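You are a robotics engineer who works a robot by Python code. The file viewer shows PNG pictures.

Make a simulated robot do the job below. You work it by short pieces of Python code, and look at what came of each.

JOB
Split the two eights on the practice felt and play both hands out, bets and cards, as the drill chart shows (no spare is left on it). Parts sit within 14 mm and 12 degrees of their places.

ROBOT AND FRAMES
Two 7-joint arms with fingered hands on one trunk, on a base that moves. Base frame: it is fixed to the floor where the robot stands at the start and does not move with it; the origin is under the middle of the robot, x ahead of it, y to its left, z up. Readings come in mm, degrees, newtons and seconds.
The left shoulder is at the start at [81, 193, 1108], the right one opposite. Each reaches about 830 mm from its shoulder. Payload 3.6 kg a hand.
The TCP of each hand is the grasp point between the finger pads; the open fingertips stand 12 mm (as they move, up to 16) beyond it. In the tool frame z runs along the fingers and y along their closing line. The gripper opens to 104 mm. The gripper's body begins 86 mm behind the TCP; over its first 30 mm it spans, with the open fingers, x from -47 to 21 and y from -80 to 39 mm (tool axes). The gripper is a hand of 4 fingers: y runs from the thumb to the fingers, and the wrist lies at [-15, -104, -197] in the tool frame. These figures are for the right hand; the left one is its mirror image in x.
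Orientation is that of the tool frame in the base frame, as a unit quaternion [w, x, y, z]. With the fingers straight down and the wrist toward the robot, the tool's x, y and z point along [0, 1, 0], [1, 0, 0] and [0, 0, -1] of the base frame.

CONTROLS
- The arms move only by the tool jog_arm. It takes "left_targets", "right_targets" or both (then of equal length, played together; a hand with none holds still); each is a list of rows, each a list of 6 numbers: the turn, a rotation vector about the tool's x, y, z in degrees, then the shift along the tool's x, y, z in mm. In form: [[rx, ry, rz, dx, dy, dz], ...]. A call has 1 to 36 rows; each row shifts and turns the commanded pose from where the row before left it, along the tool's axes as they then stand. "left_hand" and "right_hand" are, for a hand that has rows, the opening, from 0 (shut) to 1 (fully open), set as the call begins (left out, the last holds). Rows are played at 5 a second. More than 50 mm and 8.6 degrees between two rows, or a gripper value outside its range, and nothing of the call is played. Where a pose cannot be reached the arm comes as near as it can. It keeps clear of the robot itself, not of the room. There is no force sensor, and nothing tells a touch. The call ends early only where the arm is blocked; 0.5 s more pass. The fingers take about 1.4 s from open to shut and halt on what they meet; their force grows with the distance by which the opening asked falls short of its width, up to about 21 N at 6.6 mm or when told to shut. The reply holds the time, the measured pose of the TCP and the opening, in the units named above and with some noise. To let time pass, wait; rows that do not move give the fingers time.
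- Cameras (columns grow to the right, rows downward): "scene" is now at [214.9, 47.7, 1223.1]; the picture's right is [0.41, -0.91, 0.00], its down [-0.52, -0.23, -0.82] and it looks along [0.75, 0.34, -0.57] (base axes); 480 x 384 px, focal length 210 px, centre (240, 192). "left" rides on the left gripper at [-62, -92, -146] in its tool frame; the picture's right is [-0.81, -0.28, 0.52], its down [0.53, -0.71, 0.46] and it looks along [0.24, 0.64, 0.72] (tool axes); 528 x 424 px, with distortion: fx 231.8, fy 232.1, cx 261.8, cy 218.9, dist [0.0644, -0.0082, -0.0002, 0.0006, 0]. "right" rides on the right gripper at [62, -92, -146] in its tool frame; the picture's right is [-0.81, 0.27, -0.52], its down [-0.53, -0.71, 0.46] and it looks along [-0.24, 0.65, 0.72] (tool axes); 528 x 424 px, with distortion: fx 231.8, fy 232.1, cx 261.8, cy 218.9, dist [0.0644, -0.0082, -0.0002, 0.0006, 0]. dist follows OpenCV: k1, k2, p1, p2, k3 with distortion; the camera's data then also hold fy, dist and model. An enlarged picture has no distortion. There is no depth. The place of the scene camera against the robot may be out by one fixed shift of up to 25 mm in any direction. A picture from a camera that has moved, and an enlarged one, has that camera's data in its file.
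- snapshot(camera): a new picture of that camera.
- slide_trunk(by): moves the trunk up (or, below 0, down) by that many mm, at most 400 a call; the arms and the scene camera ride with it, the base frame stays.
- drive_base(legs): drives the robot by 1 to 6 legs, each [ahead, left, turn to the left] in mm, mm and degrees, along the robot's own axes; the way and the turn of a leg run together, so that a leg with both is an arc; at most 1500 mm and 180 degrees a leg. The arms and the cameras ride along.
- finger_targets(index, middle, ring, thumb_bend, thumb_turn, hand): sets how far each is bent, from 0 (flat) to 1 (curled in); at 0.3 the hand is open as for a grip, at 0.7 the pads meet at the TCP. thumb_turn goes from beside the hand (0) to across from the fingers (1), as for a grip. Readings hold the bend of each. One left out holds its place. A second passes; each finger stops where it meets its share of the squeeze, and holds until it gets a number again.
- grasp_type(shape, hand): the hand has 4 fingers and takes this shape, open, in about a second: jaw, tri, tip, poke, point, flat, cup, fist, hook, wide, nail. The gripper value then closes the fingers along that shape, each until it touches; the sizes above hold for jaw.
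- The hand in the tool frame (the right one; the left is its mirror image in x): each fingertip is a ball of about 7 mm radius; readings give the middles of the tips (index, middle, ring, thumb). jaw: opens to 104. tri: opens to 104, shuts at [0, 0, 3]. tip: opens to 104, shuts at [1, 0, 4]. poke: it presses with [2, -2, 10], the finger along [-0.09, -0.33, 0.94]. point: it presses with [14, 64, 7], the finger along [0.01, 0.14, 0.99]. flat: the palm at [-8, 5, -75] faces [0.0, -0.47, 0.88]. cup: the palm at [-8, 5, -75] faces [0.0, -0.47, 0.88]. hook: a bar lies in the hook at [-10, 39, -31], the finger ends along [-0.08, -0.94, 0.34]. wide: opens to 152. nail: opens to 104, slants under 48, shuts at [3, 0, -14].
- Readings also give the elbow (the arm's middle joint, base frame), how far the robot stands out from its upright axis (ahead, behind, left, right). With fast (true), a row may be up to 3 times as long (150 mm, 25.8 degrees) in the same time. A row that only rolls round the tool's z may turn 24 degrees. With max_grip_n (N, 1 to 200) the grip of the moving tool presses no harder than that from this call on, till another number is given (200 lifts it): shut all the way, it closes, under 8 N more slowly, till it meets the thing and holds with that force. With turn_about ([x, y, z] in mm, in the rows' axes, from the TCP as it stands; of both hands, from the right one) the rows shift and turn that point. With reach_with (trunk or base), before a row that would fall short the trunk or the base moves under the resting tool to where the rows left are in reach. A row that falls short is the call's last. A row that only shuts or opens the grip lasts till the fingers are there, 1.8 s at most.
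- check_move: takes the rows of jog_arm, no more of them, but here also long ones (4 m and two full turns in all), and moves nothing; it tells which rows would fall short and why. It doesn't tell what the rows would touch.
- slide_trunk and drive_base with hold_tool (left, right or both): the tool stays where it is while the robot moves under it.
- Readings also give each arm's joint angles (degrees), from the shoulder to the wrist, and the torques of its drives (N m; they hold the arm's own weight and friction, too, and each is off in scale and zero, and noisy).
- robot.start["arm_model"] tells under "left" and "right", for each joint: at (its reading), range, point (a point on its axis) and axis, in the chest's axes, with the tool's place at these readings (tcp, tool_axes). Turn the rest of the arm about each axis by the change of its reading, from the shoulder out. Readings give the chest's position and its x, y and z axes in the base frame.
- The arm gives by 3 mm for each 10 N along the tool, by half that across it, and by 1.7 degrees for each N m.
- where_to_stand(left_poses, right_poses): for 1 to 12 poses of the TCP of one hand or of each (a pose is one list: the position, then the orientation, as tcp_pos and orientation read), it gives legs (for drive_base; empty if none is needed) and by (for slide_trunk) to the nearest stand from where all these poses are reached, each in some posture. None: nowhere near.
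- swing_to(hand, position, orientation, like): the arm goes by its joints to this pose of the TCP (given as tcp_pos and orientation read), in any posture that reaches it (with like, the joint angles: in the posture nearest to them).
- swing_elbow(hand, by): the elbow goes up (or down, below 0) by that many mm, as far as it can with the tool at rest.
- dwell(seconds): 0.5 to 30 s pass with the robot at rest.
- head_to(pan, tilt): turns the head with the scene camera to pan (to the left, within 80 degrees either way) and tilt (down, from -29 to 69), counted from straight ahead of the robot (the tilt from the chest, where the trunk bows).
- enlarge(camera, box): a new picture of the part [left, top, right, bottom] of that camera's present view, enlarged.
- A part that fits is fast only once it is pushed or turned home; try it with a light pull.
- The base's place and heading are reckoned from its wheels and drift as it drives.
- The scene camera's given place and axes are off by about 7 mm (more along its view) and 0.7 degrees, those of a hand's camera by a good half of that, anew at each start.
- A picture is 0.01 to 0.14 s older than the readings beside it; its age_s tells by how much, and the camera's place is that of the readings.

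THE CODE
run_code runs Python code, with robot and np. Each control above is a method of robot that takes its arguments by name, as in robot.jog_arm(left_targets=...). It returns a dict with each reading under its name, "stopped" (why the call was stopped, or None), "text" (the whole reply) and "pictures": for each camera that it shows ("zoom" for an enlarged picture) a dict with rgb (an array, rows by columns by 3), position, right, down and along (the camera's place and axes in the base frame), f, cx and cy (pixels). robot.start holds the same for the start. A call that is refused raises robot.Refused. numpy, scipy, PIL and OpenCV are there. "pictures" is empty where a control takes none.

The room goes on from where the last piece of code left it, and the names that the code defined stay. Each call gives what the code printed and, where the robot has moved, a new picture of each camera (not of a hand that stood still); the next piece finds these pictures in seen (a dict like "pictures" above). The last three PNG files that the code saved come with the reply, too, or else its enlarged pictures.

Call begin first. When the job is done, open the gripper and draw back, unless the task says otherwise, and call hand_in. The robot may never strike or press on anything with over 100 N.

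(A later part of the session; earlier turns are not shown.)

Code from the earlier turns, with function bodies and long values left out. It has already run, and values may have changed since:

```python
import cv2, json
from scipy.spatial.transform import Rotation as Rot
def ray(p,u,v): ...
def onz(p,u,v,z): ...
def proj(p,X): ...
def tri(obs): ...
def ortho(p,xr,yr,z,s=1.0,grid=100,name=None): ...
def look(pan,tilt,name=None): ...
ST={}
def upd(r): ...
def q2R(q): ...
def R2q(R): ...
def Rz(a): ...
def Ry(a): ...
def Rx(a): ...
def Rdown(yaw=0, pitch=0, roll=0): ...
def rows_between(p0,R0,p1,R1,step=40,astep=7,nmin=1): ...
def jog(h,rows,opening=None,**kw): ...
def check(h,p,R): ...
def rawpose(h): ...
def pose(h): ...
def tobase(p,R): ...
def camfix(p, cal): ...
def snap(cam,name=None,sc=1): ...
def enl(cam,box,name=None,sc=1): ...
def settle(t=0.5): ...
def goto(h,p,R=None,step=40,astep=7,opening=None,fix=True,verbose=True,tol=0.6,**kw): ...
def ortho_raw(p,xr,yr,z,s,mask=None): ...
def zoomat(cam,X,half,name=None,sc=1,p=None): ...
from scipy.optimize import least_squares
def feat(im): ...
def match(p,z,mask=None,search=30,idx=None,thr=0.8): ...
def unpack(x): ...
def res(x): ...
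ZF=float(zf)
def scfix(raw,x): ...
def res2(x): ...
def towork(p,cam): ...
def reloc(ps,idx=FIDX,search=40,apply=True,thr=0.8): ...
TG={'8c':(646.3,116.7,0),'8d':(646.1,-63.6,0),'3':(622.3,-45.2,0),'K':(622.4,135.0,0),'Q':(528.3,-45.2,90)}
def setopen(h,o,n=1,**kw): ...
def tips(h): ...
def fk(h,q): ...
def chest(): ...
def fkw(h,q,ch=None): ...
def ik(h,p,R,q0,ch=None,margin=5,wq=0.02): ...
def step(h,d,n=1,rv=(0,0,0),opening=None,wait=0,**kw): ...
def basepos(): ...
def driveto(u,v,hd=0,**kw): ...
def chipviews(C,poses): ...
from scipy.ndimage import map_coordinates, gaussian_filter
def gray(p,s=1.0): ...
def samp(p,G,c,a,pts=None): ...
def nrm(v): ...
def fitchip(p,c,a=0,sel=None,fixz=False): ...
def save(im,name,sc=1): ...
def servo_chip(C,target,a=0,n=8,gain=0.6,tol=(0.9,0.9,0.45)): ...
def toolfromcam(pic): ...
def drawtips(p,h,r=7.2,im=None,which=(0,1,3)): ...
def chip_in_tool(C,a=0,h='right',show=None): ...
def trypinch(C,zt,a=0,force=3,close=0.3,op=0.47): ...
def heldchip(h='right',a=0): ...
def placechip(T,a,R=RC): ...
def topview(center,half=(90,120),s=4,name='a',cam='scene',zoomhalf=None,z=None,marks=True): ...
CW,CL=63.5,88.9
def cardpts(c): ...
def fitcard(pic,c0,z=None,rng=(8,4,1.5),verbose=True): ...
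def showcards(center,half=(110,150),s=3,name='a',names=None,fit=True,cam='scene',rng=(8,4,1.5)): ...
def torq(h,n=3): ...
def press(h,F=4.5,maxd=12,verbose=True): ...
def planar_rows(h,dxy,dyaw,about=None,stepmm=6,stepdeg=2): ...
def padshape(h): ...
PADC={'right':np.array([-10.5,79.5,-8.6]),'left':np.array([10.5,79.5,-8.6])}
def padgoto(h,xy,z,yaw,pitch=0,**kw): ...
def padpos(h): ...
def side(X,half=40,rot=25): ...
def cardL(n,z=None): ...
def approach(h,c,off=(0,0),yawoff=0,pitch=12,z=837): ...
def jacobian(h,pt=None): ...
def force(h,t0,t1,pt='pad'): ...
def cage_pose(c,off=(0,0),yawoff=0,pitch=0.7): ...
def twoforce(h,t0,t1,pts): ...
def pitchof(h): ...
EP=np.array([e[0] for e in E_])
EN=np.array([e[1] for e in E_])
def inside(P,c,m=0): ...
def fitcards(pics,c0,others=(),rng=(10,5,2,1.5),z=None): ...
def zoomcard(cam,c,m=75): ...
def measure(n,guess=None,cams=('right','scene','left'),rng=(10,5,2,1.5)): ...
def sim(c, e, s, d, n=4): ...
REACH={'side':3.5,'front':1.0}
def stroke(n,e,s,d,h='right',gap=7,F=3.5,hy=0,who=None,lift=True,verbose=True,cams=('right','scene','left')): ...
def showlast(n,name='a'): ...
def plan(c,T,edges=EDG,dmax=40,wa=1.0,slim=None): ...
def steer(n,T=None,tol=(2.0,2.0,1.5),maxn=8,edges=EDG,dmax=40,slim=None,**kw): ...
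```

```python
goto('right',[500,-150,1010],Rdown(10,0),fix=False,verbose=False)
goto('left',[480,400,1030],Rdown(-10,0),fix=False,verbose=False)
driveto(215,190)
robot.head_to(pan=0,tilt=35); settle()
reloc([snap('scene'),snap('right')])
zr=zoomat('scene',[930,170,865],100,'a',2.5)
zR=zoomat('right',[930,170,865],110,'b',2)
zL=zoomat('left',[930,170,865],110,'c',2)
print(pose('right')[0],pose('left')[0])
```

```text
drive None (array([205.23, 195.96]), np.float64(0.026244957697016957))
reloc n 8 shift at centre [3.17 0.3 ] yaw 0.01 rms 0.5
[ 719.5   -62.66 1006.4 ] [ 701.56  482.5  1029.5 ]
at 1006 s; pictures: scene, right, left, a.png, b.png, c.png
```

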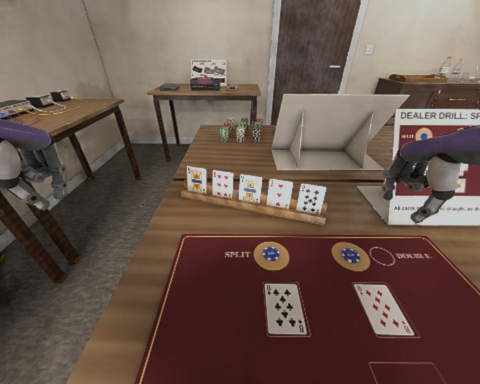

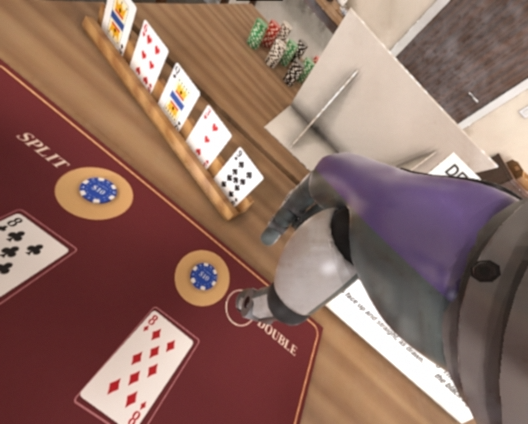

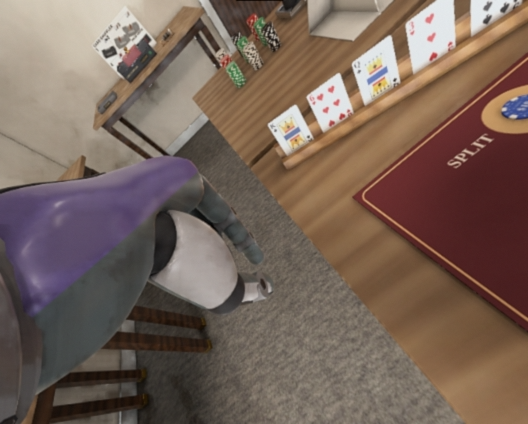

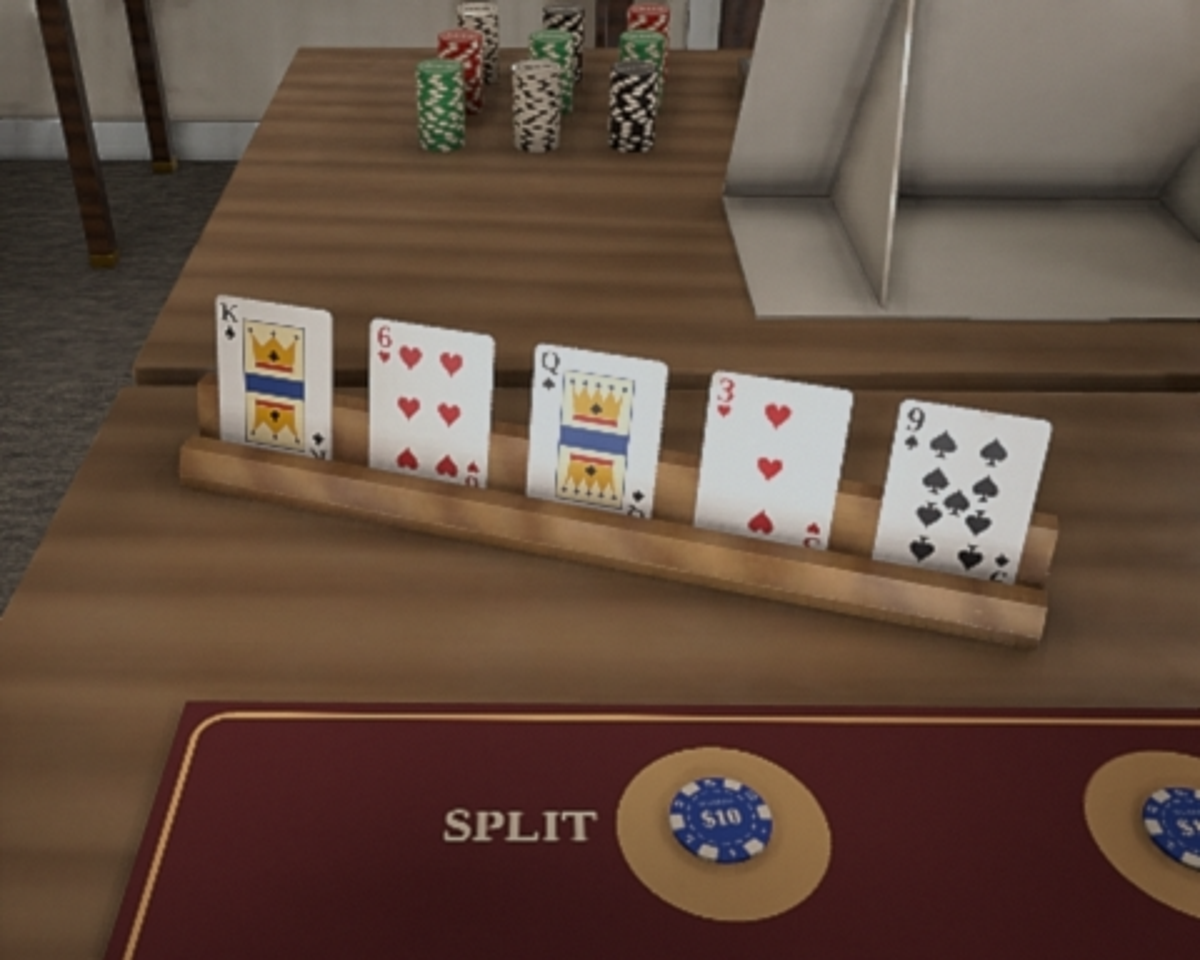

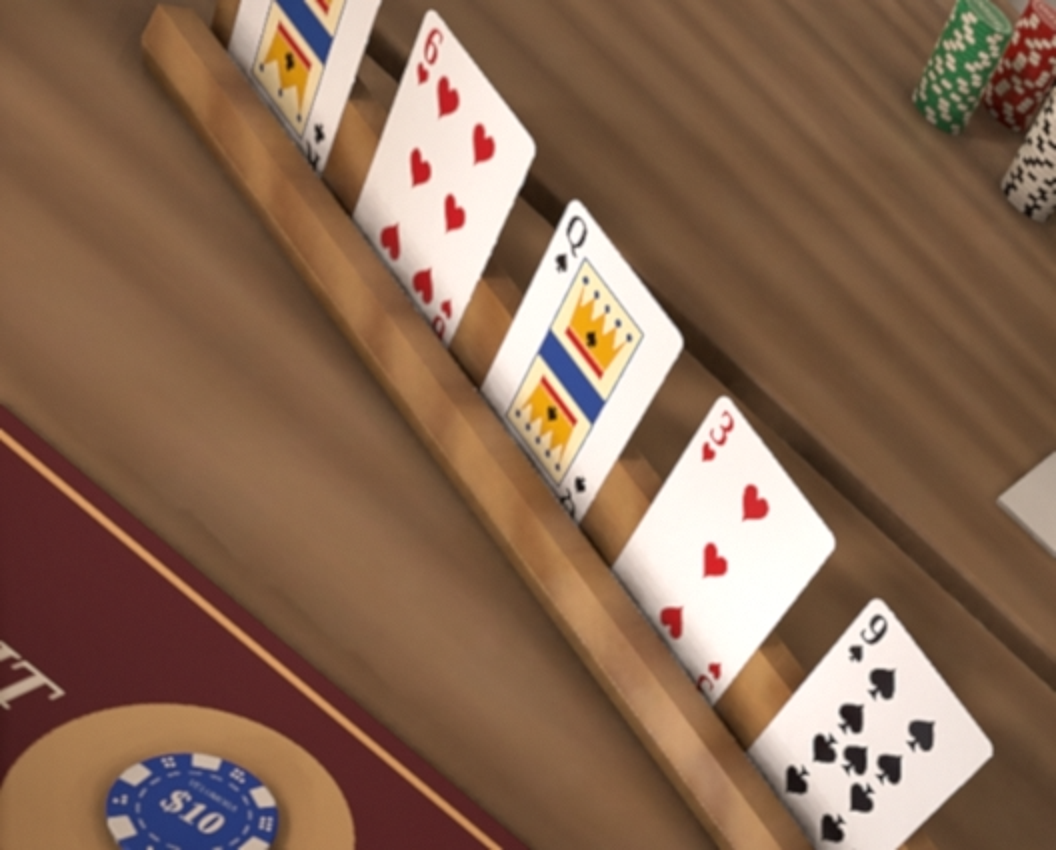

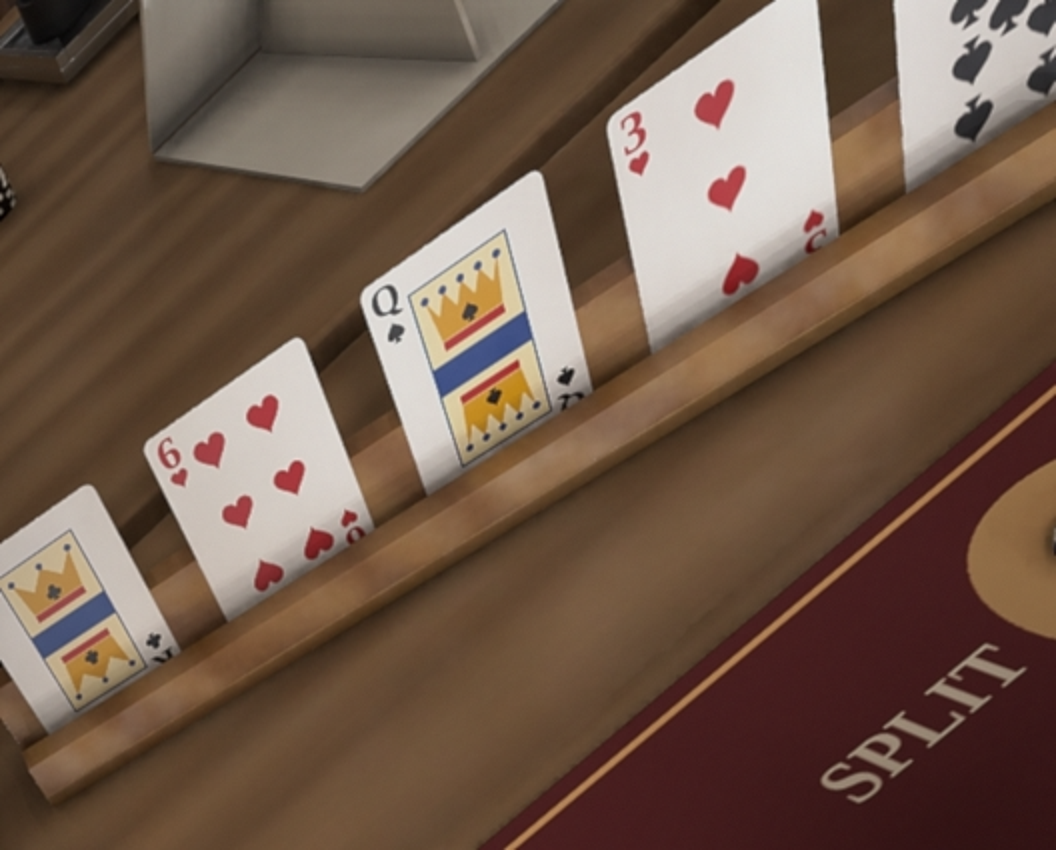

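```python
def T3(s=None,r=None,l=None):
    o=[]
    if s: o.append((zr,s[0]/2.5,s[1]/2.5))
    if r: o.append((zR,r[0]/2,r[1]/2))
    if l: o.append((zL,l[0]/2,l[1]/2))
    return tri(o)
p3=[T3((777,415),(754,503),(715,103)),T3((769,467),(714,561),(727,188)),T3((761,521),(672,622),(740,274))]
pq=[T3((595,437),(572,376),(483,355)),T3((274,385),None,(74,625)),T3((535,342),(574,195),(358,289)),T3((670,363),(686,343),(542,167))]
for p in p3+pq: print(p)
up=p3[0][0]-p3[2][0]; up/=np.linalg.norm(up); left=pq[1][0]-p3[1][0]; left-=up*(left@up); left/=np.linalg.norm(left)
print('lean',np.degrees(np.arccos(up[2])),'yaw',np.degrees(np.arctan2(-left[0],left[1])),up,left)
# card frame: columns = up (toward its top), left, face normal
RK=np.stack([up,left,np.cross(up,left)],-1); print(RK)
def fit3d(pics,c,R,rng=(5,2.5,1.2),sel=None,prior=(0.02,0.02),thr=12):
    c=np.array(c,float); R=R.copy(); sel=np.ones(len(EP),bool) if sel is None else sel
    P0=np.c_[EP,np.zeros(len(EP))][sel]; N0=np.c_[EN,np.zeros(len(EN))][sel]
    Gs=[gaussian_filter(p['rgb'].min(2).astype(float),0.6) for p in pics]
    for r in rng:
        P=P0@R.T+c; N=N0@R.T; ts=np.arange(-r-2,r+2.01,0.1); Q=(P[:,None,:]+N[:,None,:]*ts[None,:,None]); obs=[]
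        for pic,G in zip(pics,Gs):
            uv=proj(pic,Q.reshape(-1,3)); H,Wd=G.shape
            inim=((uv[:,0]>1)&(uv[:,0]<Wd-1)&(uv[:,1]>1)&(uv[:,1]<H-1)).reshape(len(P),-1).all(1)
            I=map_coordinates(G,[uv[:,1]-.5,uv[:,0]-.5],order=1,mode='nearest').reshape(len(P),-1); a=np.arange(16,len(ts)-16)
            D=gaussian_filter(I[:,a-4]-I[:,a+4],(0,2)); D=np.where((I[:,a-15]>115)&(I[:,a-15]>I[:,a+15]+45),D,0)
            k=D.argmax(1); ok=(D.max(1)>thr)&inim&(k>1)&(k<len(a)-2)
            M=Q[np.arange(len(P)),a[k]][ok]; d=M-pic['position']; obs.append((np.array(pic['position']),d/np.linalg.norm(d,axis=1)[:,None],np.where(ok)[0]))
        def f(x):
            Rn=Rot.from_rotvec(np.radians(x[3:])).as_matrix()@R; cn=c+x[:3]; out=[]
            for o,d,ii in obs:
                Pn=P0[ii]@Rn.T+cn; Tn=np.cross([0,0,1.],N0[ii])@Rn.T; m=np.cross(d,Tn); m/=np.linalg.norm(m,axis=1)[:,None]
                out.append(np.einsum('ij,ij->i',Pn-o,m))
            return np.concatenate(out+[x[:3]*prior[0],x[3:]*prior[1]])
        s=least_squares(f,np.zeros(6),loss='cauchy',f_scale=max(0.4,r/5)); res=f(s.x)[:-6]
        c=c+s.x[:3]; R=Rot.from_rotvec(np.radians(s.x[3:])).as_matrix()@R
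    return c,R,[len(o[2]) for o in obs],float(np.median(abs(res))) if len(res) else 9
def angs(R): return dict(lean=round(float(np.degrees(np.arccos(R[2,0]))),1),yaw=round(float(np.degrees(np.arctan2(-R[0,1],R[1,1]))),1),roll=round(float(np.degrees(np.arcsin(R[2,1]))),1))
RACK={}
for n,c in {'3':p3[1][0],'Q':pq[0][0],'K':pq[1][0]}.items():
    c,R,cnt,e=fit3d([zr,zR,zL],c,RK,sel=EP[:,0]>-25); RACK[n]=(c,R); print(n,c,angs(R),cnt,e)
```

```text
(array([936.45,  87.55, 900.15]), [1.0, 0.6, 0.5])
(array([931.41,  89.1 , 873.95]), [0.8, 0.5, 0.4])
(array([925.47,  90.67, 845.2 ]), [0.5, 0.5, 0.2])
(array([954.97, 170.32, 873.14]), [0.4, 0.1, 0.5])
(array([1000.24,  333.87,  874.43]), [0.2, 0.2])
(array([972.3 , 198.57, 916.92]), [1.2, 0.7, 1.1])
(array([954.65, 136.78, 915.77]), [0.1, 0.3, 0.3])
lean 11.736440681773313 yaw -15.690660543559472 [ 0.2  -0.06  0.98] [0.27 0.96 0.  ]
[[ 0.2   0.27 -0.94]
 [-0.06  0.96  0.26]
 [ 0.98  0.    0.2 ]]
3 [931.2   88.88 872.67] {'lean': 12.3, 'yaw': -16.0, 'roll': 0.1} [94, 94, 85] 0.23296298324255815
Q [955.17 170.45 872.74] {'lean': 12.1, 'yaw': -15.8, 'roll': 0.2} [93, 94, 94] 0.18075943266075
K [1001.88  333.71  873.09] {'lean': 11.9, 'yaw': -14.2, 'roll': 0.6} [93, 26, 62] 0.19277421984459409
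at 1006 s; pictures: none, as the robot has not moved
```

```python
GD=13.0
def pinchpose(n):
    c,R=RACK[n]; Rt=Rdown(-15.9,-12.1); return c+R[:,0]*(CL/2-GD+3.5),Rt
def laypose(T,alpha,dz=0):
    # bottom edge of the card on the felt, card alpha degrees above flat
    Rt=Rdown(T[2],-(90-alpha)); b=np.r_[np.array(T[:2])-Rz(T[2])[:2,0]*CL/2,ZF+dz]
    return b-Rt[:,2]*(CL-GD+3.5),Rt
def chest_at(u,v,hd=0):
    cp,cR=chest(); bp,bh=basepos(); Q=Rz(hd-bh); return Q@(cp-np.r_[bp,0])+[u,v,0],Q@cR
q0=np.array(ST['right_joint angles']); print(q0)
for nm,(p,R),bases in [('pinch3',pinchpose('3'),[(262,200),(262,280)]),('pinchQ',pinchpose('Q'),[(262,280),(262,350)]),('lay3',laypose(TG['3'],32),[(262,250),(200,200),(150,150),(100,150),(100,50)]),('layK',laypose(TG['K'],32),[(262,330),(150,300)]),('layQ90',laypose((528,-45,90),32),[(100,50),(50,150)]),('layQ-90',laypose((528,-45,-90),32),[(100,50),(50,150),(150,250)])]:
    for b in bases:
        ch=chest_at(*b); q,ep,ea=ik('right',p,R,q0,ch); print(nm,b,q.round(0),round(ep,1),round(ea,1),'elbow',fkw('right',q,ch)[2][3].round(0))
```

```text
[ 136.5   72.1  -88.9  118.9 -101.5   71.6 -140.9]
pinch3 (262, 200) [ 126.   22.  -95.   64. -107.   76. -119.] 0.0 0.0 elbow [ 643.  -83. 1128.]
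pinch3 (262, 280) [ 126.   32.  -95.   67. -106.   73. -126.] 0.0 0.0 elbow [ 624.  -54. 1127.]
pinchQ (262, 280) [ 125.   17.  -95.   53. -106.   74. -125.] 0.0 0.0 elbow [ 650.   24. 1126.]
pinchQ (262, 350) [ 125.   25.  -94.   56. -105.   72. -130.] 0.0 0.0 elbow [ 637.   48. 1125.]
lay3 (262, 250) [ 123.   62. -101.   99.  -79.   97. -143.] 0.0 0.0 elbow [ 513. -208. 1110.]
lay3 (200, 200) [ 121.   48.  -98.   85.  -77.   98. -143.] 0.0 0.0 elbow [ 512. -207. 1104.]
lay3 (150, 150) [ 119.   34.  -95.   69.  -78.  100. -145.] 0.0 0.0 elbow [ 505. -197. 1095.]
lay3 (100, 150) [ 117.   23.  -91.   44.  -83.  104. -158.] 0.0 0.0 elbow [ 479. -138. 1086.]
lay3 (100, 50) [ 117.   11.  -89.   39.  -83.  104. -150.] 0.0 0.0 elbow [ 492. -174. 1083.]
layK (262, 330) [ 123.   51. -100.  104.  -75.   93. -128.] 0.0 0.0 elbow [ 563.  -89. 1109.]
layK (150, 300) [ 119.   31.  -95.   69.  -78.  100. -142.] 0.0 0.0 elbow [ 513.  -31. 1094.]
layQ90 (100, 50) [ 136.   10. -115.  108.  -90.   87. -167.] 18.4 12.3 elbow [ 487. -173. 1175.]
layQ90 (50, 150) [ 154.   11. -142.  116.  -94.   62. -167.] 25.3 19.8 elbow [ 405.  -87. 1259.]
layQ-90 (100, 50) [121.  64. -99. 123. -84.  64. -33.] 0.0 0.0 elbow [ 346. -412. 1105.]
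layQ-90 (50, 150) [ 122.   69. -100.  106.  -75.   69.  -58.] 0.0 0.0 elbow [ 268. -327. 1108.]
layQ-90 (150, 250) [ 124.   94. -102.  115.  -74.   74.  -73.] 0.0 0.0 elbow [ 238. -258. 1106.]
at 1006 s; pictures: none, as the robot has not moved
```

```python
upd(robot.grasp_type(shape='tri',hand='right')); PADC['right']=np.zeros(3)
setopen('right',0.3)
driveto(258,255)
reloc([snap('scene'),snap('right')])
goto('left',[760,470,1010],Rdown(-35,0),fix=False)
def remeasure_rack(n,cams=('scene','right','left'),top=99):
    c,R=RACK[n]; pics=[zoomat(k,c,45 if k=='scene' else 70) for k in cams]
    c,R,cnt,e=fit3d(pics,c,R,sel=(EP[:,0]>-25)&(EP[:,0]<top)); print(n,c,angs(R),cnt,round(e,2)); RACK[n]=(c,R); return pics
pics=remeasure_rack('3')
p,R=pinchpose('3'); print(check('right',p-R[:,2]*60,R))
goto('right',[800,60,990],Rdown(-8,-6),fix=False)
goto('right',p-R[:,2]*45,R,step=25,fix=False)
save(zoomat('left',p,50)['rgb'],'a',2); save(zoomat('right',p,90)['rgb'],'b',2)
```

```text
drive stopped in leg 1: the robot was blocked (the scanner: something stands in the base's way); the commanded pose is now the measured one (array([249.55, 237.32]), np.float64(-0.06369237681438733))
reloc n 9 shift at centre [-0.09 -0.19] yaw -0.09 rms 0.54
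left at [ 761.04  470.14 1010.6 ] err [1.04 0.14 0.6 ] 0.18 joints [-7.3, 115.9, 45.5, 112.3, 106.0, -48.4, 5.9]
3 [929.42  89.32 873.21] {'lean': 12.1, 'yaw': -16.5, 'roll': -0.2} [94, 69, 94] 0.21
every row is in reach
right fingertips at the last pose, as now bent (base frame): [[921.0, 300.0, 957.0], [920.0, 282.0, 957.0], [902.0, 267.0, 1021.0], [875.0, 293.0, 968.0]]
right at [799.17  56.4  989.4 ] err [-0.83 -3.6  -0.6 ] 0.3 joints [134.5, 50.4, -90.6, 109.1, -108.0, 83.8, -112.8]
right at [947.48  87.66 950.4 ] err [ 1.94  2.92 -0.99] 0.53 joints [127.3, 21.5, -91.4, 54.1, -105.0, 76.9, -130.4]
at 1019 s; pictures: scene, right, left, a.png, b.png
```

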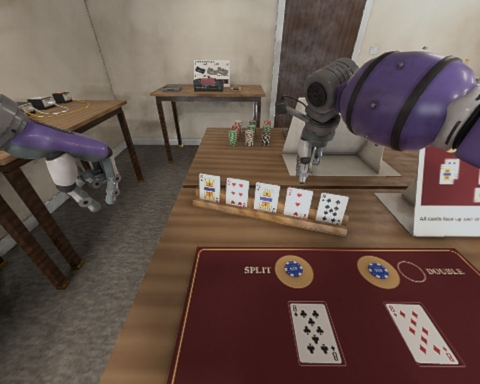

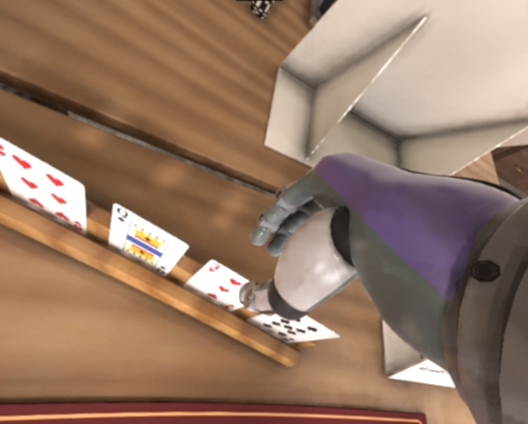

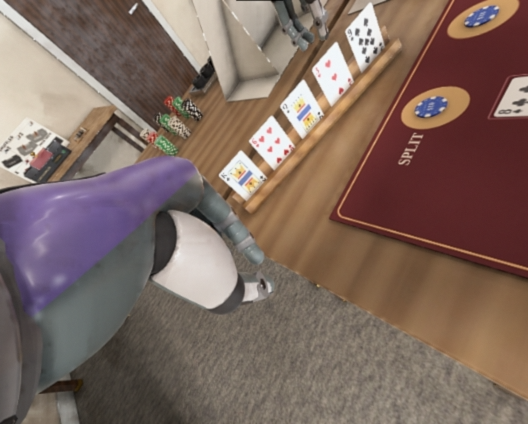

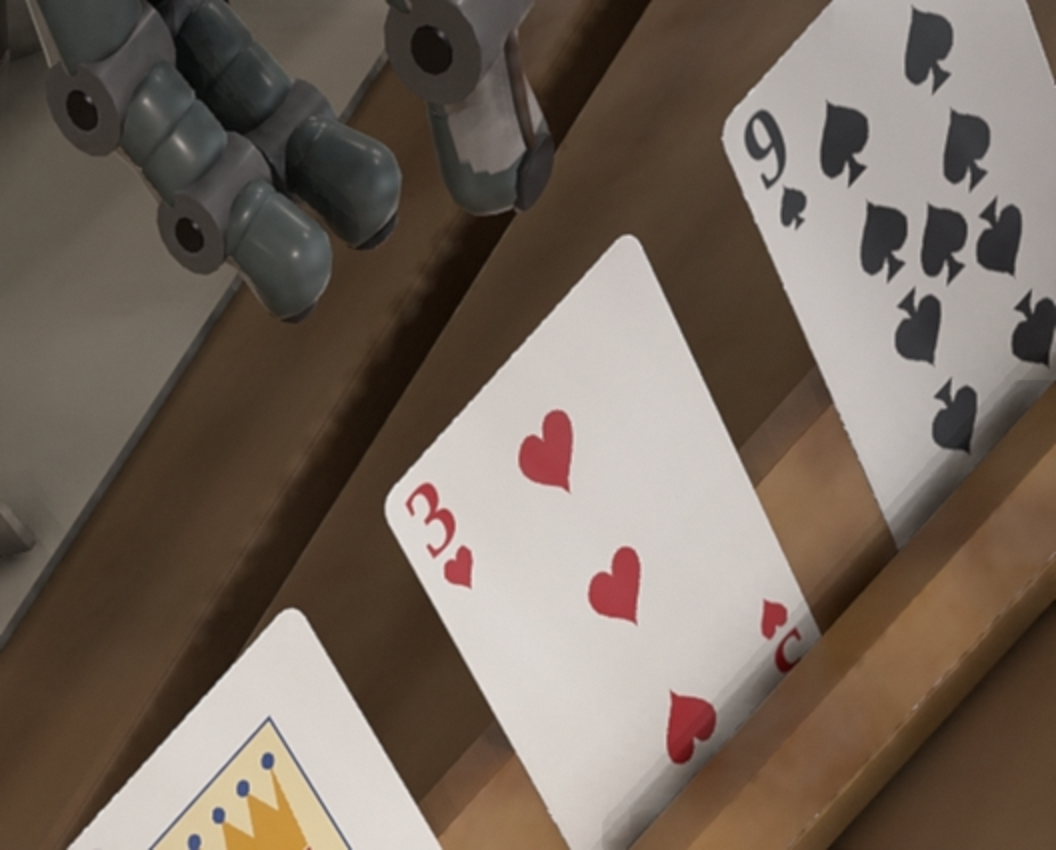

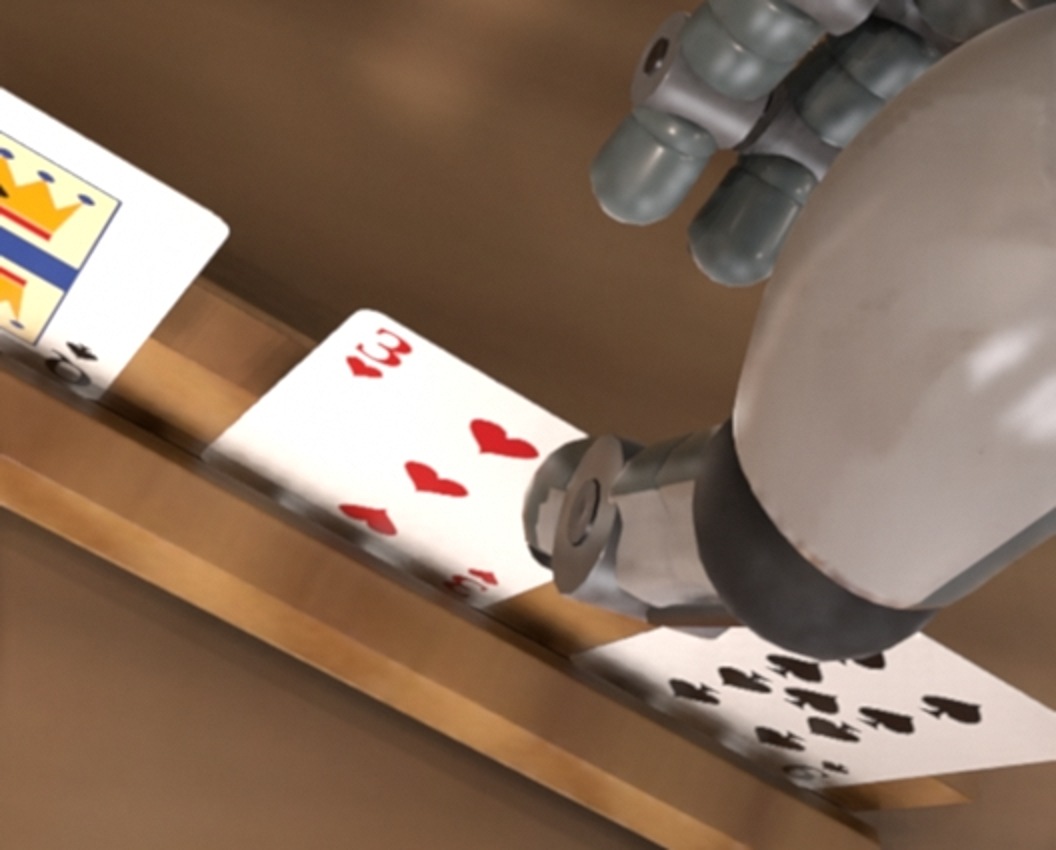

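```python
pics=remeasure_rack('3')
def card_in_tool(n,h='right',cams=('scene','right','left')):
    c,R=RACK[n]; pics=[zoomat(k,c,45 if k=='scene' else 70) for k in cams]
    c,R,cnt,e=fit3d(pics,c,R,sel=(EP[:,0]>-25),prior=(0.1,0.3))
    p1,R1=pose(h); p2,R2=toolfromcam(pics[list(cams).index(h)]); p=(p1+p2)/2
    g=c+R[:,0]*(CL/2-GD); return R1.T@(g-p),cnt,e
p,R=pinchpose('3')
goto('right',p-R[:,2]*15,R,step=8,fix=False)
d,cnt,e=card_in_tool('3'); print(d,cnt,e)
jog('right',[[0,0,0]+[float(v) for v in (d-[0,0.5,3.5])*[0.7,0.8,1]/3]]*3); settle()
d,cnt,e=card_in_tool('3'); print(d,cnt,e)
save(zoomat('left',p,40)['rgb'],'a',2); save(zoomat('right',p,80)['rgb'],'b',2)
```

```text
3 [928.93  89.93 873.58] {'lean': 12.4, 'yaw': -16.8, 'roll': -0.0} [94, 58, 94] 0.15
right at [938.89  87.82 923.1 ] err [-0.24  0.91  0.72] 0.55 joints [126.0, 23.9, -91.9, 59.3, -106.0, 76.1, -126.6]
[-0.88  1.71 19.06] [86, 56, 85] 0.09474028431185388
[-1.07  1.99  3.78] [83, 52, 78] 0.0962308294522245
at 1022 s; pictures: scene, right, a.png, b.png
```

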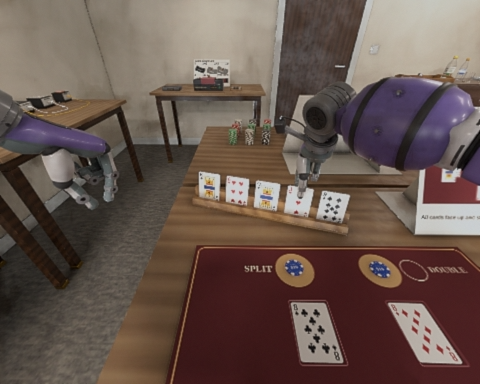

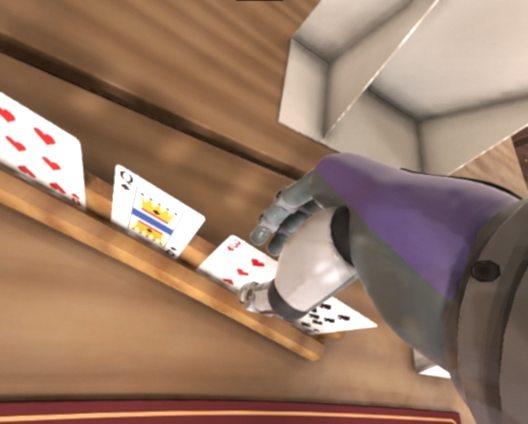

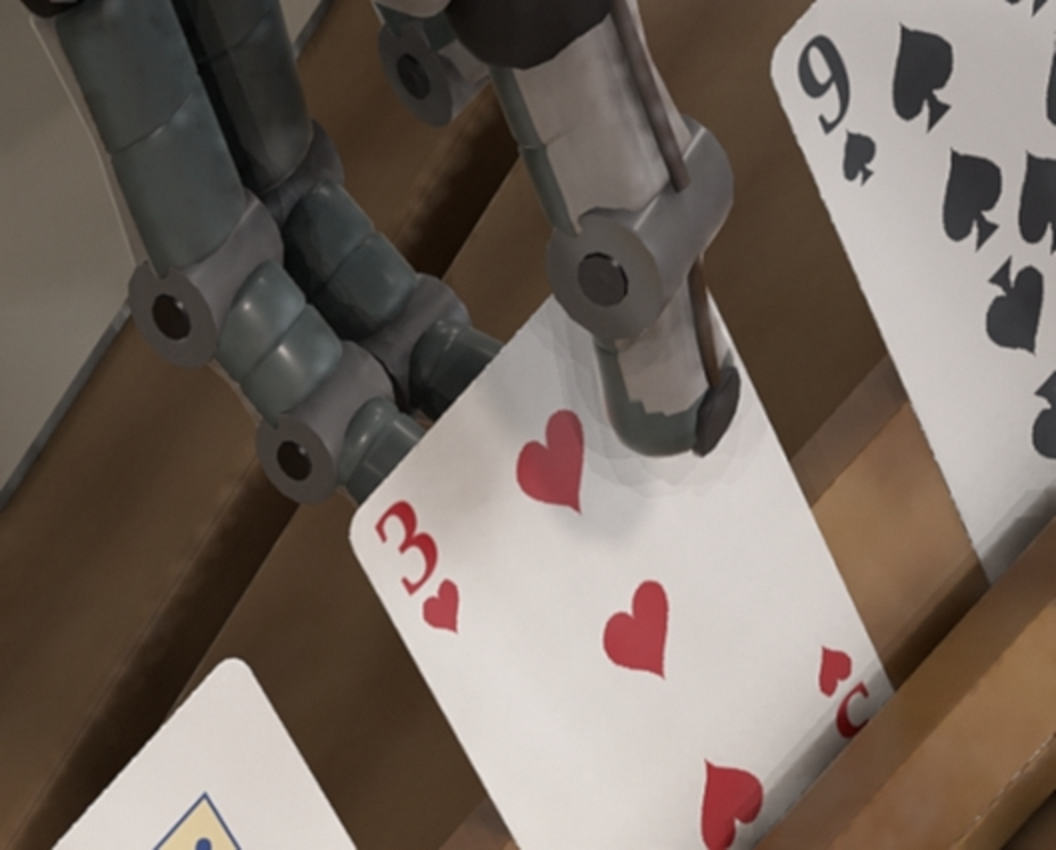

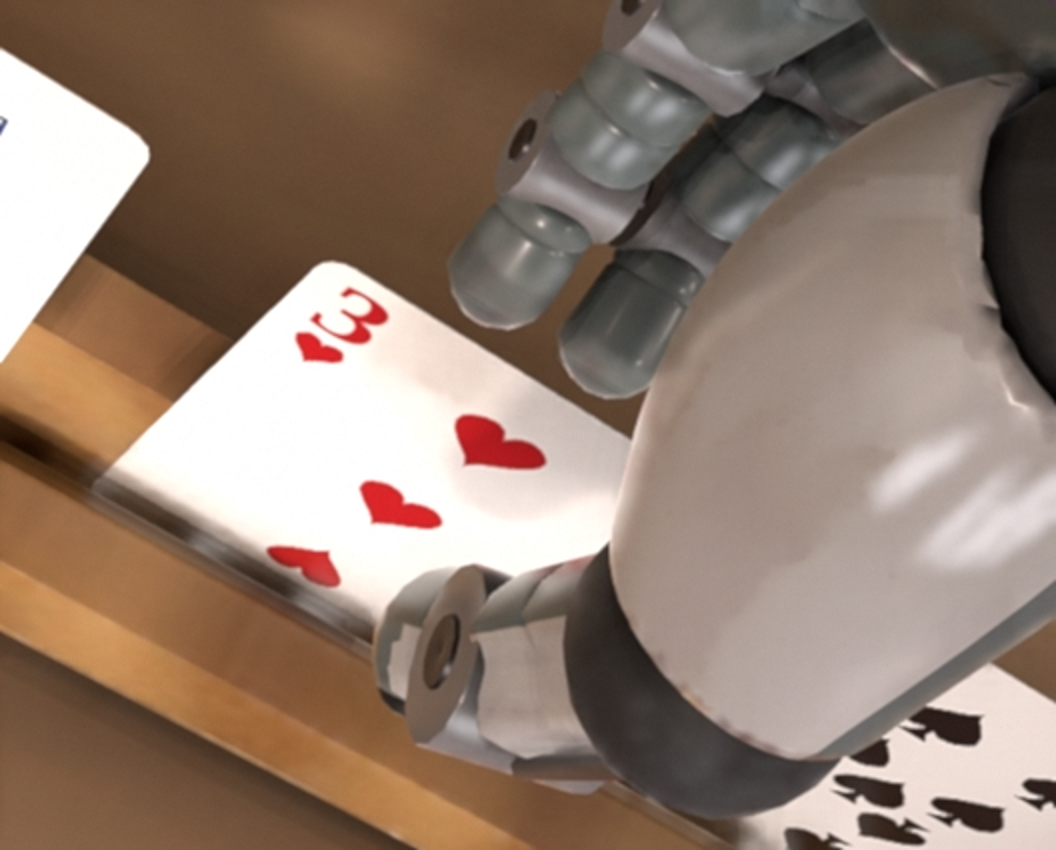

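```python
jog('right',[[0,0,0,-0.4,1.2,0]]*2); settle()
setopen('right',0.1); settle()
d,cnt,e=card_in_tool('3'); print(d,cnt,e)
setopen('right',0.0,max_grip_n=3); settle(1.0)
print(ST['right_opening'],ST['right_fingertips'])
c,Rc=RACK['3']; pics=[zoomat(k,c,45 if k=='scene' else 70) for k in ('scene','right','left')]
c,Rc,cnt,e=fit3d(pics,c,Rc,sel=(EP[:,0]>-25)); print(c,angs(Rc),cnt,e)
save(zoomat('left',p,45)['rgb'],'a',2); save(zoomat('right',p,80)['rgb'],'b',2)
```

```text
[ 0.37 -1.82  4.76] [84, 52, 77] 0.15381560031235608
0.0 [[7.7, 4.4, 3.9], [-9.7, 6.3, 3.8], [-25.1, -6.0, -61.3], [0.9, -7.0, 3.0]]
[928.22  89.32 873.76] {'lean': 13.1, 'yaw': -16.3, 'roll': -0.7} [83, 63, 78] 0.17927098319706758
at 1027 s; pictures: scene, right, a.png, b.png
```

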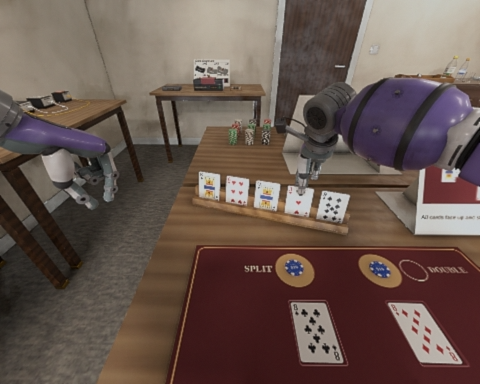

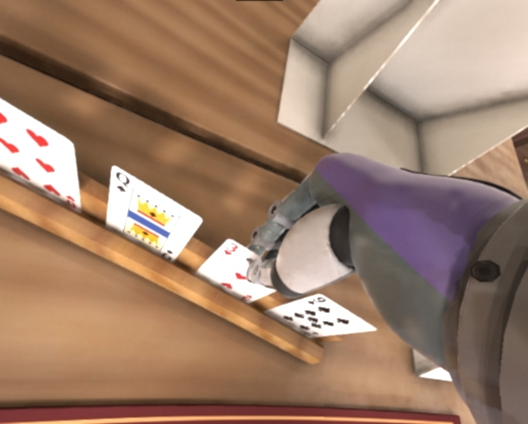

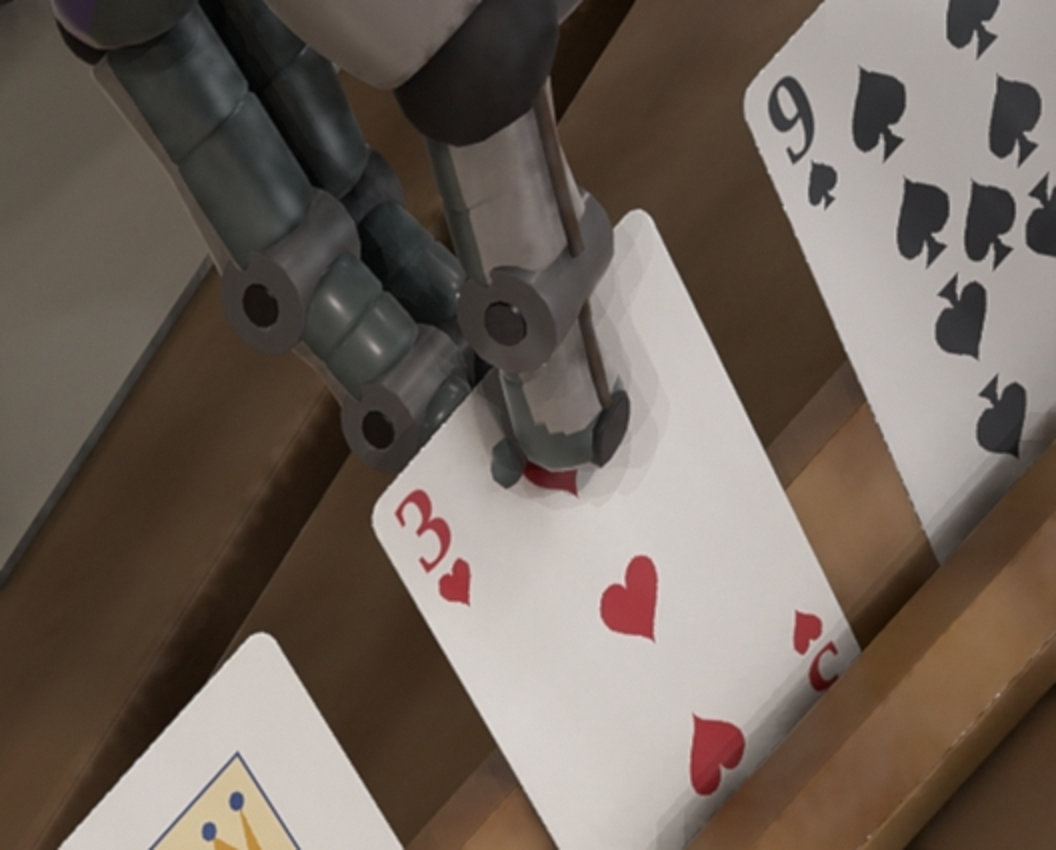

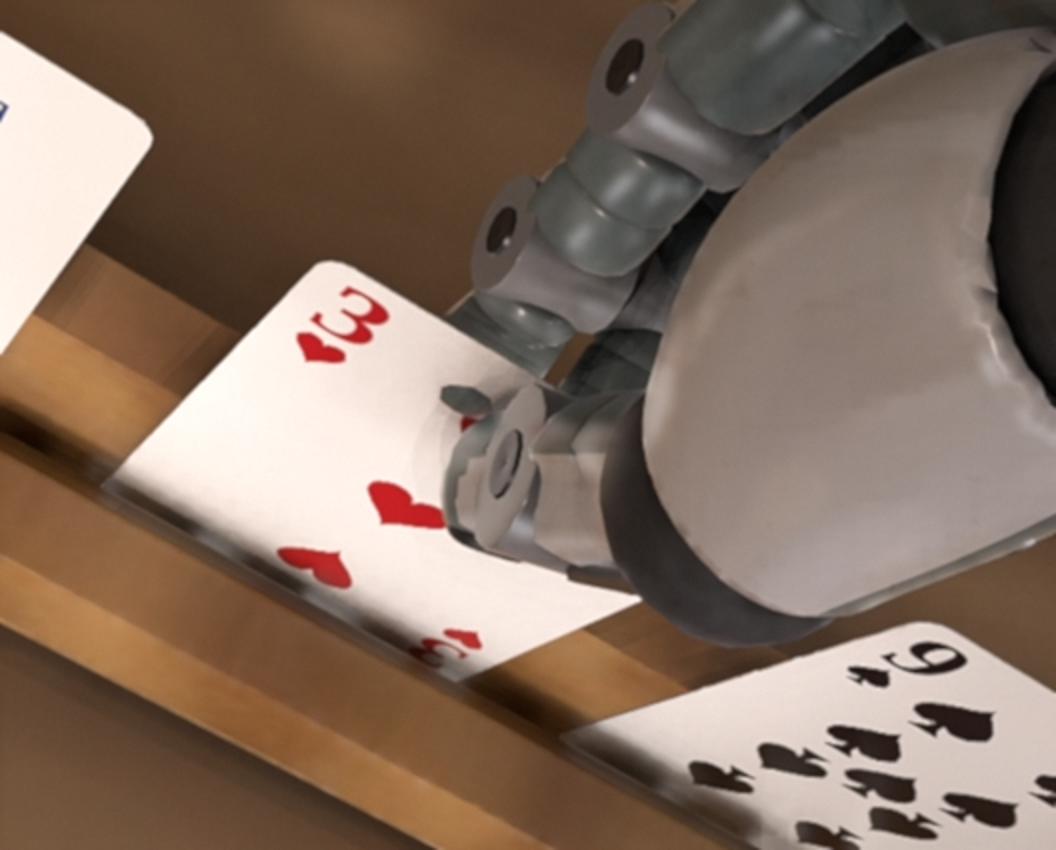

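```python
HELD={}
def held_pose(h='right'):
    p,R=pose(h); return p+R@HELD['c'],R@HELD['R']
def set_held(c,Rc,h='right',pic=None):
    p,R=pose(h)
    if pic is not None: p=(p+toolfromcam(pic)[0])/2
    HELD['c']=R.T@(c-p); HELD['R']=R.T@Rc
def measure_held(h='right',cams=('scene','right','left'),rng=(6,3,1.2),name=None,update=True):
    c,Rc=held_pose(h); pics=[]
    for k in cams:
        p0=snap(k); D=c-p0['position']; uv=proj(p0,c)[0]; H,Wd=p0['rgb'].shape[:2]
        if D@p0['along']>50 and 0<uv[0]<Wd and 0<uv[1]<H: pics.append(zoomat(k,c,float(np.clip(p0['f']*85/(D@p0['along']),40,120)),p=p0))
    c2,R2,cnt,e=fit3d(pics,c,Rc,rng=rng,prior=(0.1,0.1))
    if update: set_held(c2,R2,h,[p for p in pics if p['cam']==h][0])
    rv=np.degrees(Rot.from_matrix(HELD['R']@np.array([[0,0,-1.],[1,0,0],[0,-1,0]])).as_rotvec())
    print('held: centre',c2,angs(R2),'in tool',HELD['c'],'rot',rv,cnt,round(e,2))
    if name:
        ims=[]
        for p in pics:
            im=p['rgb'].copy(); uv=proj(p,np.c_[cardpts([0,0,0]),np.zeros(4)]@R2.T+c2)-0.5
            cv2.polylines(im,[(uv*16).astype(np.int32)],True,(0,255,0),1,cv2.LINE_AA,4); ims.append(cv2.resize(im,(528,424)))
        save(np.hstack(ims),name)
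    return c2,R2
set_held(c,Rc)
jog('right',[[0,0,0,0,0,-3]]*5); settle()
measure_held()
jog('right',[[0,0,0,0,0,-6]]*7); settle()
measure_held(name='a')
```

```text
held: centre [928.95  89.39 889.48] {'lean': 14.6, 'yaw': -15.7, 'roll': -0.6} in tool [-1.35 -3.34 34.87] rot [ 2.13 -1.05 -0.08] [124, 64, 117] 0.13
held: centre [937.81  85.46 928.84] {'lean': 13.7, 'yaw': -15.7, 'roll': -0.7} in tool [-0.54 -3.52 36.09] rot [ 1.26 -1.13 -0.05] [124, 97, 121] 0.16
at 1031 s; pictures: scene, right, a.png
```

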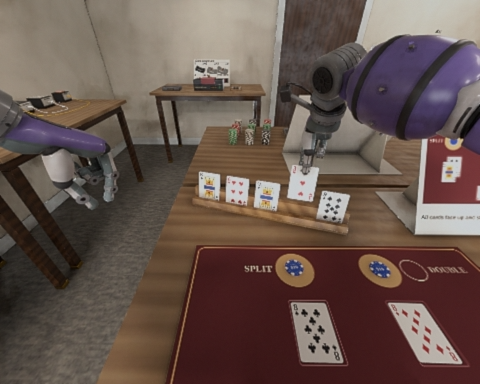

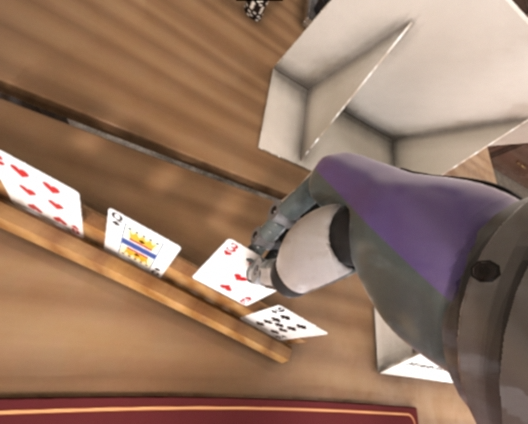

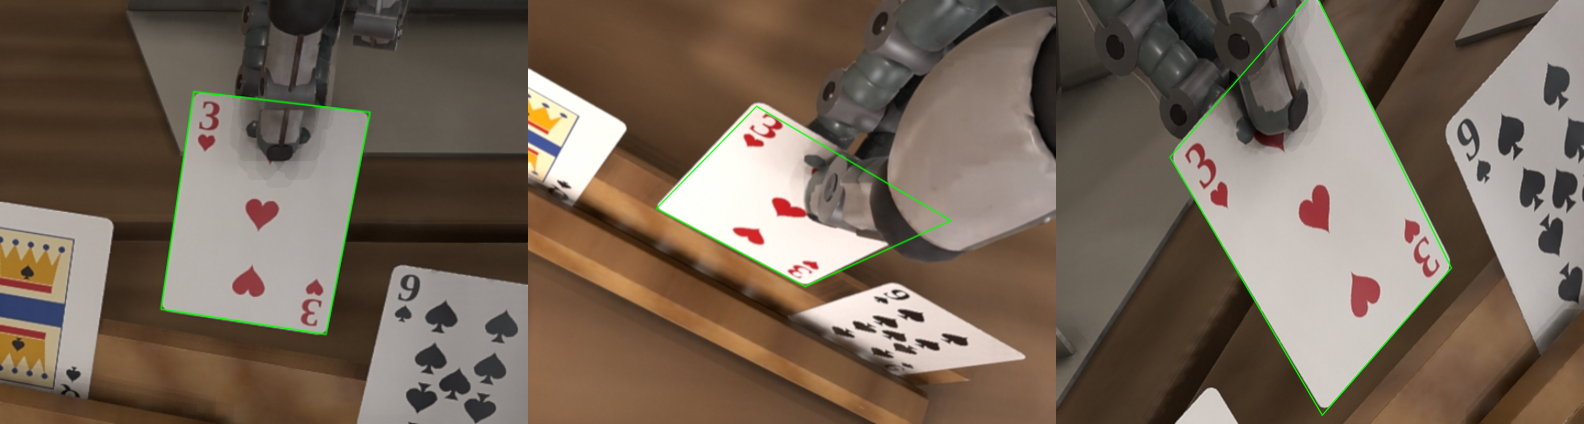

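```python
def cardpose(T,alpha,dz=0):
    psi=T[2]; hd=Rz(psi)[:,0]; lf=Rz(psi)[:,1]; up=hd*np.cos(np.radians(alpha))+np.array([0,0,1.])*np.sin(np.radians(alpha))
    b=np.r_[T[:2],ZF+dz]-hd*CL/2
    return b+up*CL/2,np.stack([up,lf,np.cross(up,lf)],-1)
def tool_for(c,Rc):
    R=Rc@HELD['R'].T; return c-R@HELD['c'],R
jog('right',[[0,0,0,0,0,-10]]*2)
goto('right',[800,40,985],Rdown(-8,-15),step=20,fix=False)
driveto(170,170)
robot.head_to(pan=-15,tilt=45); settle()
reloc([snap('scene')])
goto('left',[600,250,940],Rdown(-55,10),fix=False)
p,R=tool_for(*cardpose(TG['3'],50,45)); print(check('right',p,R))
goto('right',p,R,step=15,astep=3,fix=False)
measure_held(name='a')
```

```text
right at [801.14  41.56 984.9 ] err [ 1.14  1.56 -0.1 ] 0.21 joints [132.7, 48.8, -87.4, 99.7, -100.4, 87.9, -121.5]
drive None (array([171.98, 168.29]), np.float64(-0.15653904697879995))
reloc n 8 shift at centre [-0.49 -0.66] yaw 0.1 rms 0.11
left at [599.12 248.03 941.3 ] err [-0.88 -1.97  1.3 ] 0.35 joints [-18.5, 123.4, 46.6, 135.1, 73.9, -25.5, 32.7]
every row is in reach
right fingertips at the last pose, as now bent (base frame): [[619.0, 103.0, 923.0], [622.0, 85.0, 923.0], [657.0, 76.0, 980.0], [612.0, 92.0, 932.0]]
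right at [630.22 -46.82 928.9 ] err [-1.54 -1.44 -0.53] 0.18 joints [125.9, 53.4, -88.0, 100.9, -85.0, 95.0, -131.8]
held: centre [604.16 -43.48 904.84] {'lean': 43.5, 'yaw': -3.0, 'roll': -0.4} in tool [ 1.95 -4.88 35.31] rot [4.87 0.52 2.62] [111, 108, 118] 0.09
at 1042 s; pictures: scene, right, left, a.png
```

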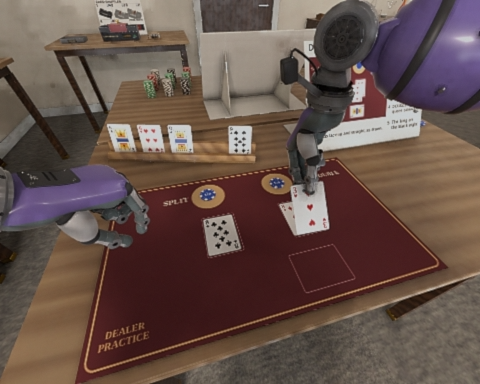

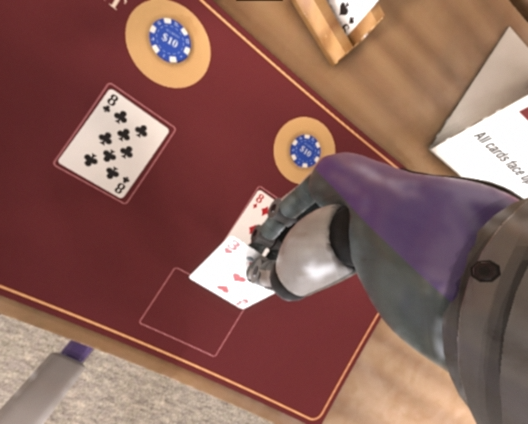

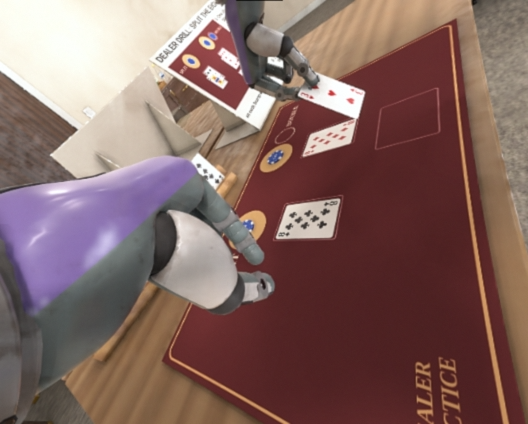

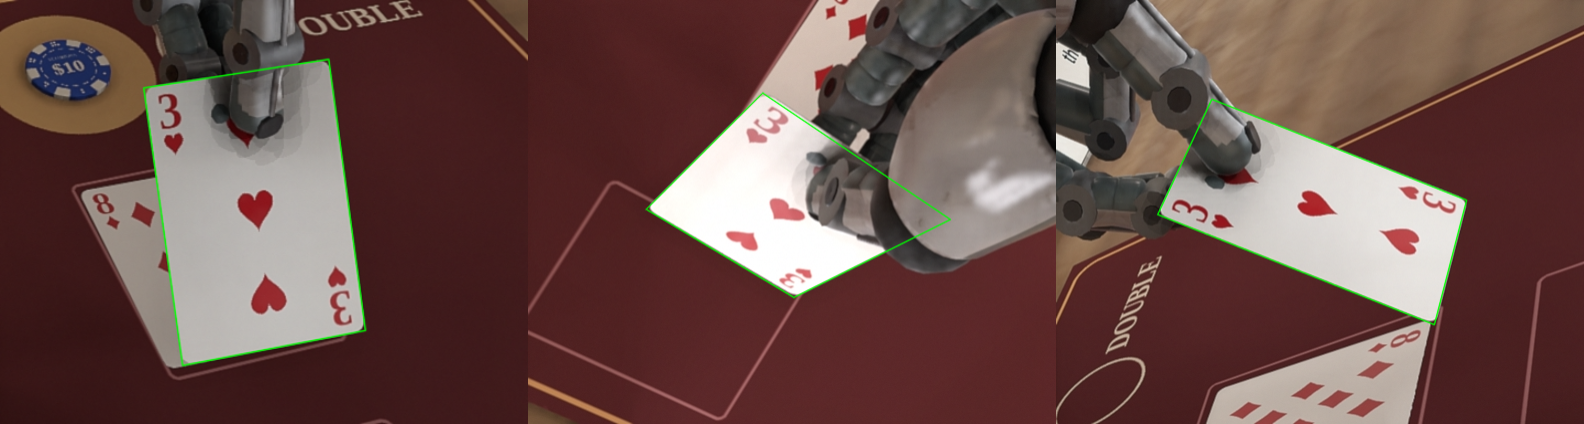

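```python
def bottom(c,Rc):
    return [c-Rc[:,0]*CL/2+s*Rc[:,1]*CW/2 for s in(1,-1)]
p,R=tool_for(*cardpose(TG['3'],30,22)); print(check('right',p,R).split('\n')[0])
goto('right',p,R,step=10,astep=3,fix=False)
c,Rc=measure_held()
p,R=tool_for(*cardpose(TG['3'],30,7))
goto('right',p,R,step=5,astep=2,fix=False)
c,Rc=measure_held(name='a'); print(bottom(c,Rc))
save(zoomat('left',c+[20,0,0],65)['rgb'],'b',2)
```

```text
every row is in reach
right at [648.15 -45.64 886.4 ] err [-0.01  1.03  1.61] 0.42 joints [119.7, 41.5, -90.8, 77.3, -79.7, 101.2, -145.3]
held: centre [616.17 -44.96 869.08] {'lean': 59.8, 'yaw': -0.3, 'roll': -0.1} in tool [ 1.31 -4.55 36.45] rot [4.75 0.64 2.47] [112, 95, 119] 0.1
right at [647.65 -47.78 869.8 ] err [-1.28 -1.81 -0.87] 0.35 joints [118.4, 41.0, -92.5, 76.1, -79.8, 99.3, -146.9]
held: centre [615.9  -46.42 854.  ] {'lean': 60.0, 'yaw': 0.3, 'roll': -0.2} in tool [ 1.64 -4.53 35.98] rot [4.48 0.43 2.64] [120, 97, 121] 0.1
[array([577.25, -14.94, 831.66]), array([577.58, -78.44, 831.87])]
at 1046 s; pictures: scene, right, a.png, b.png
```

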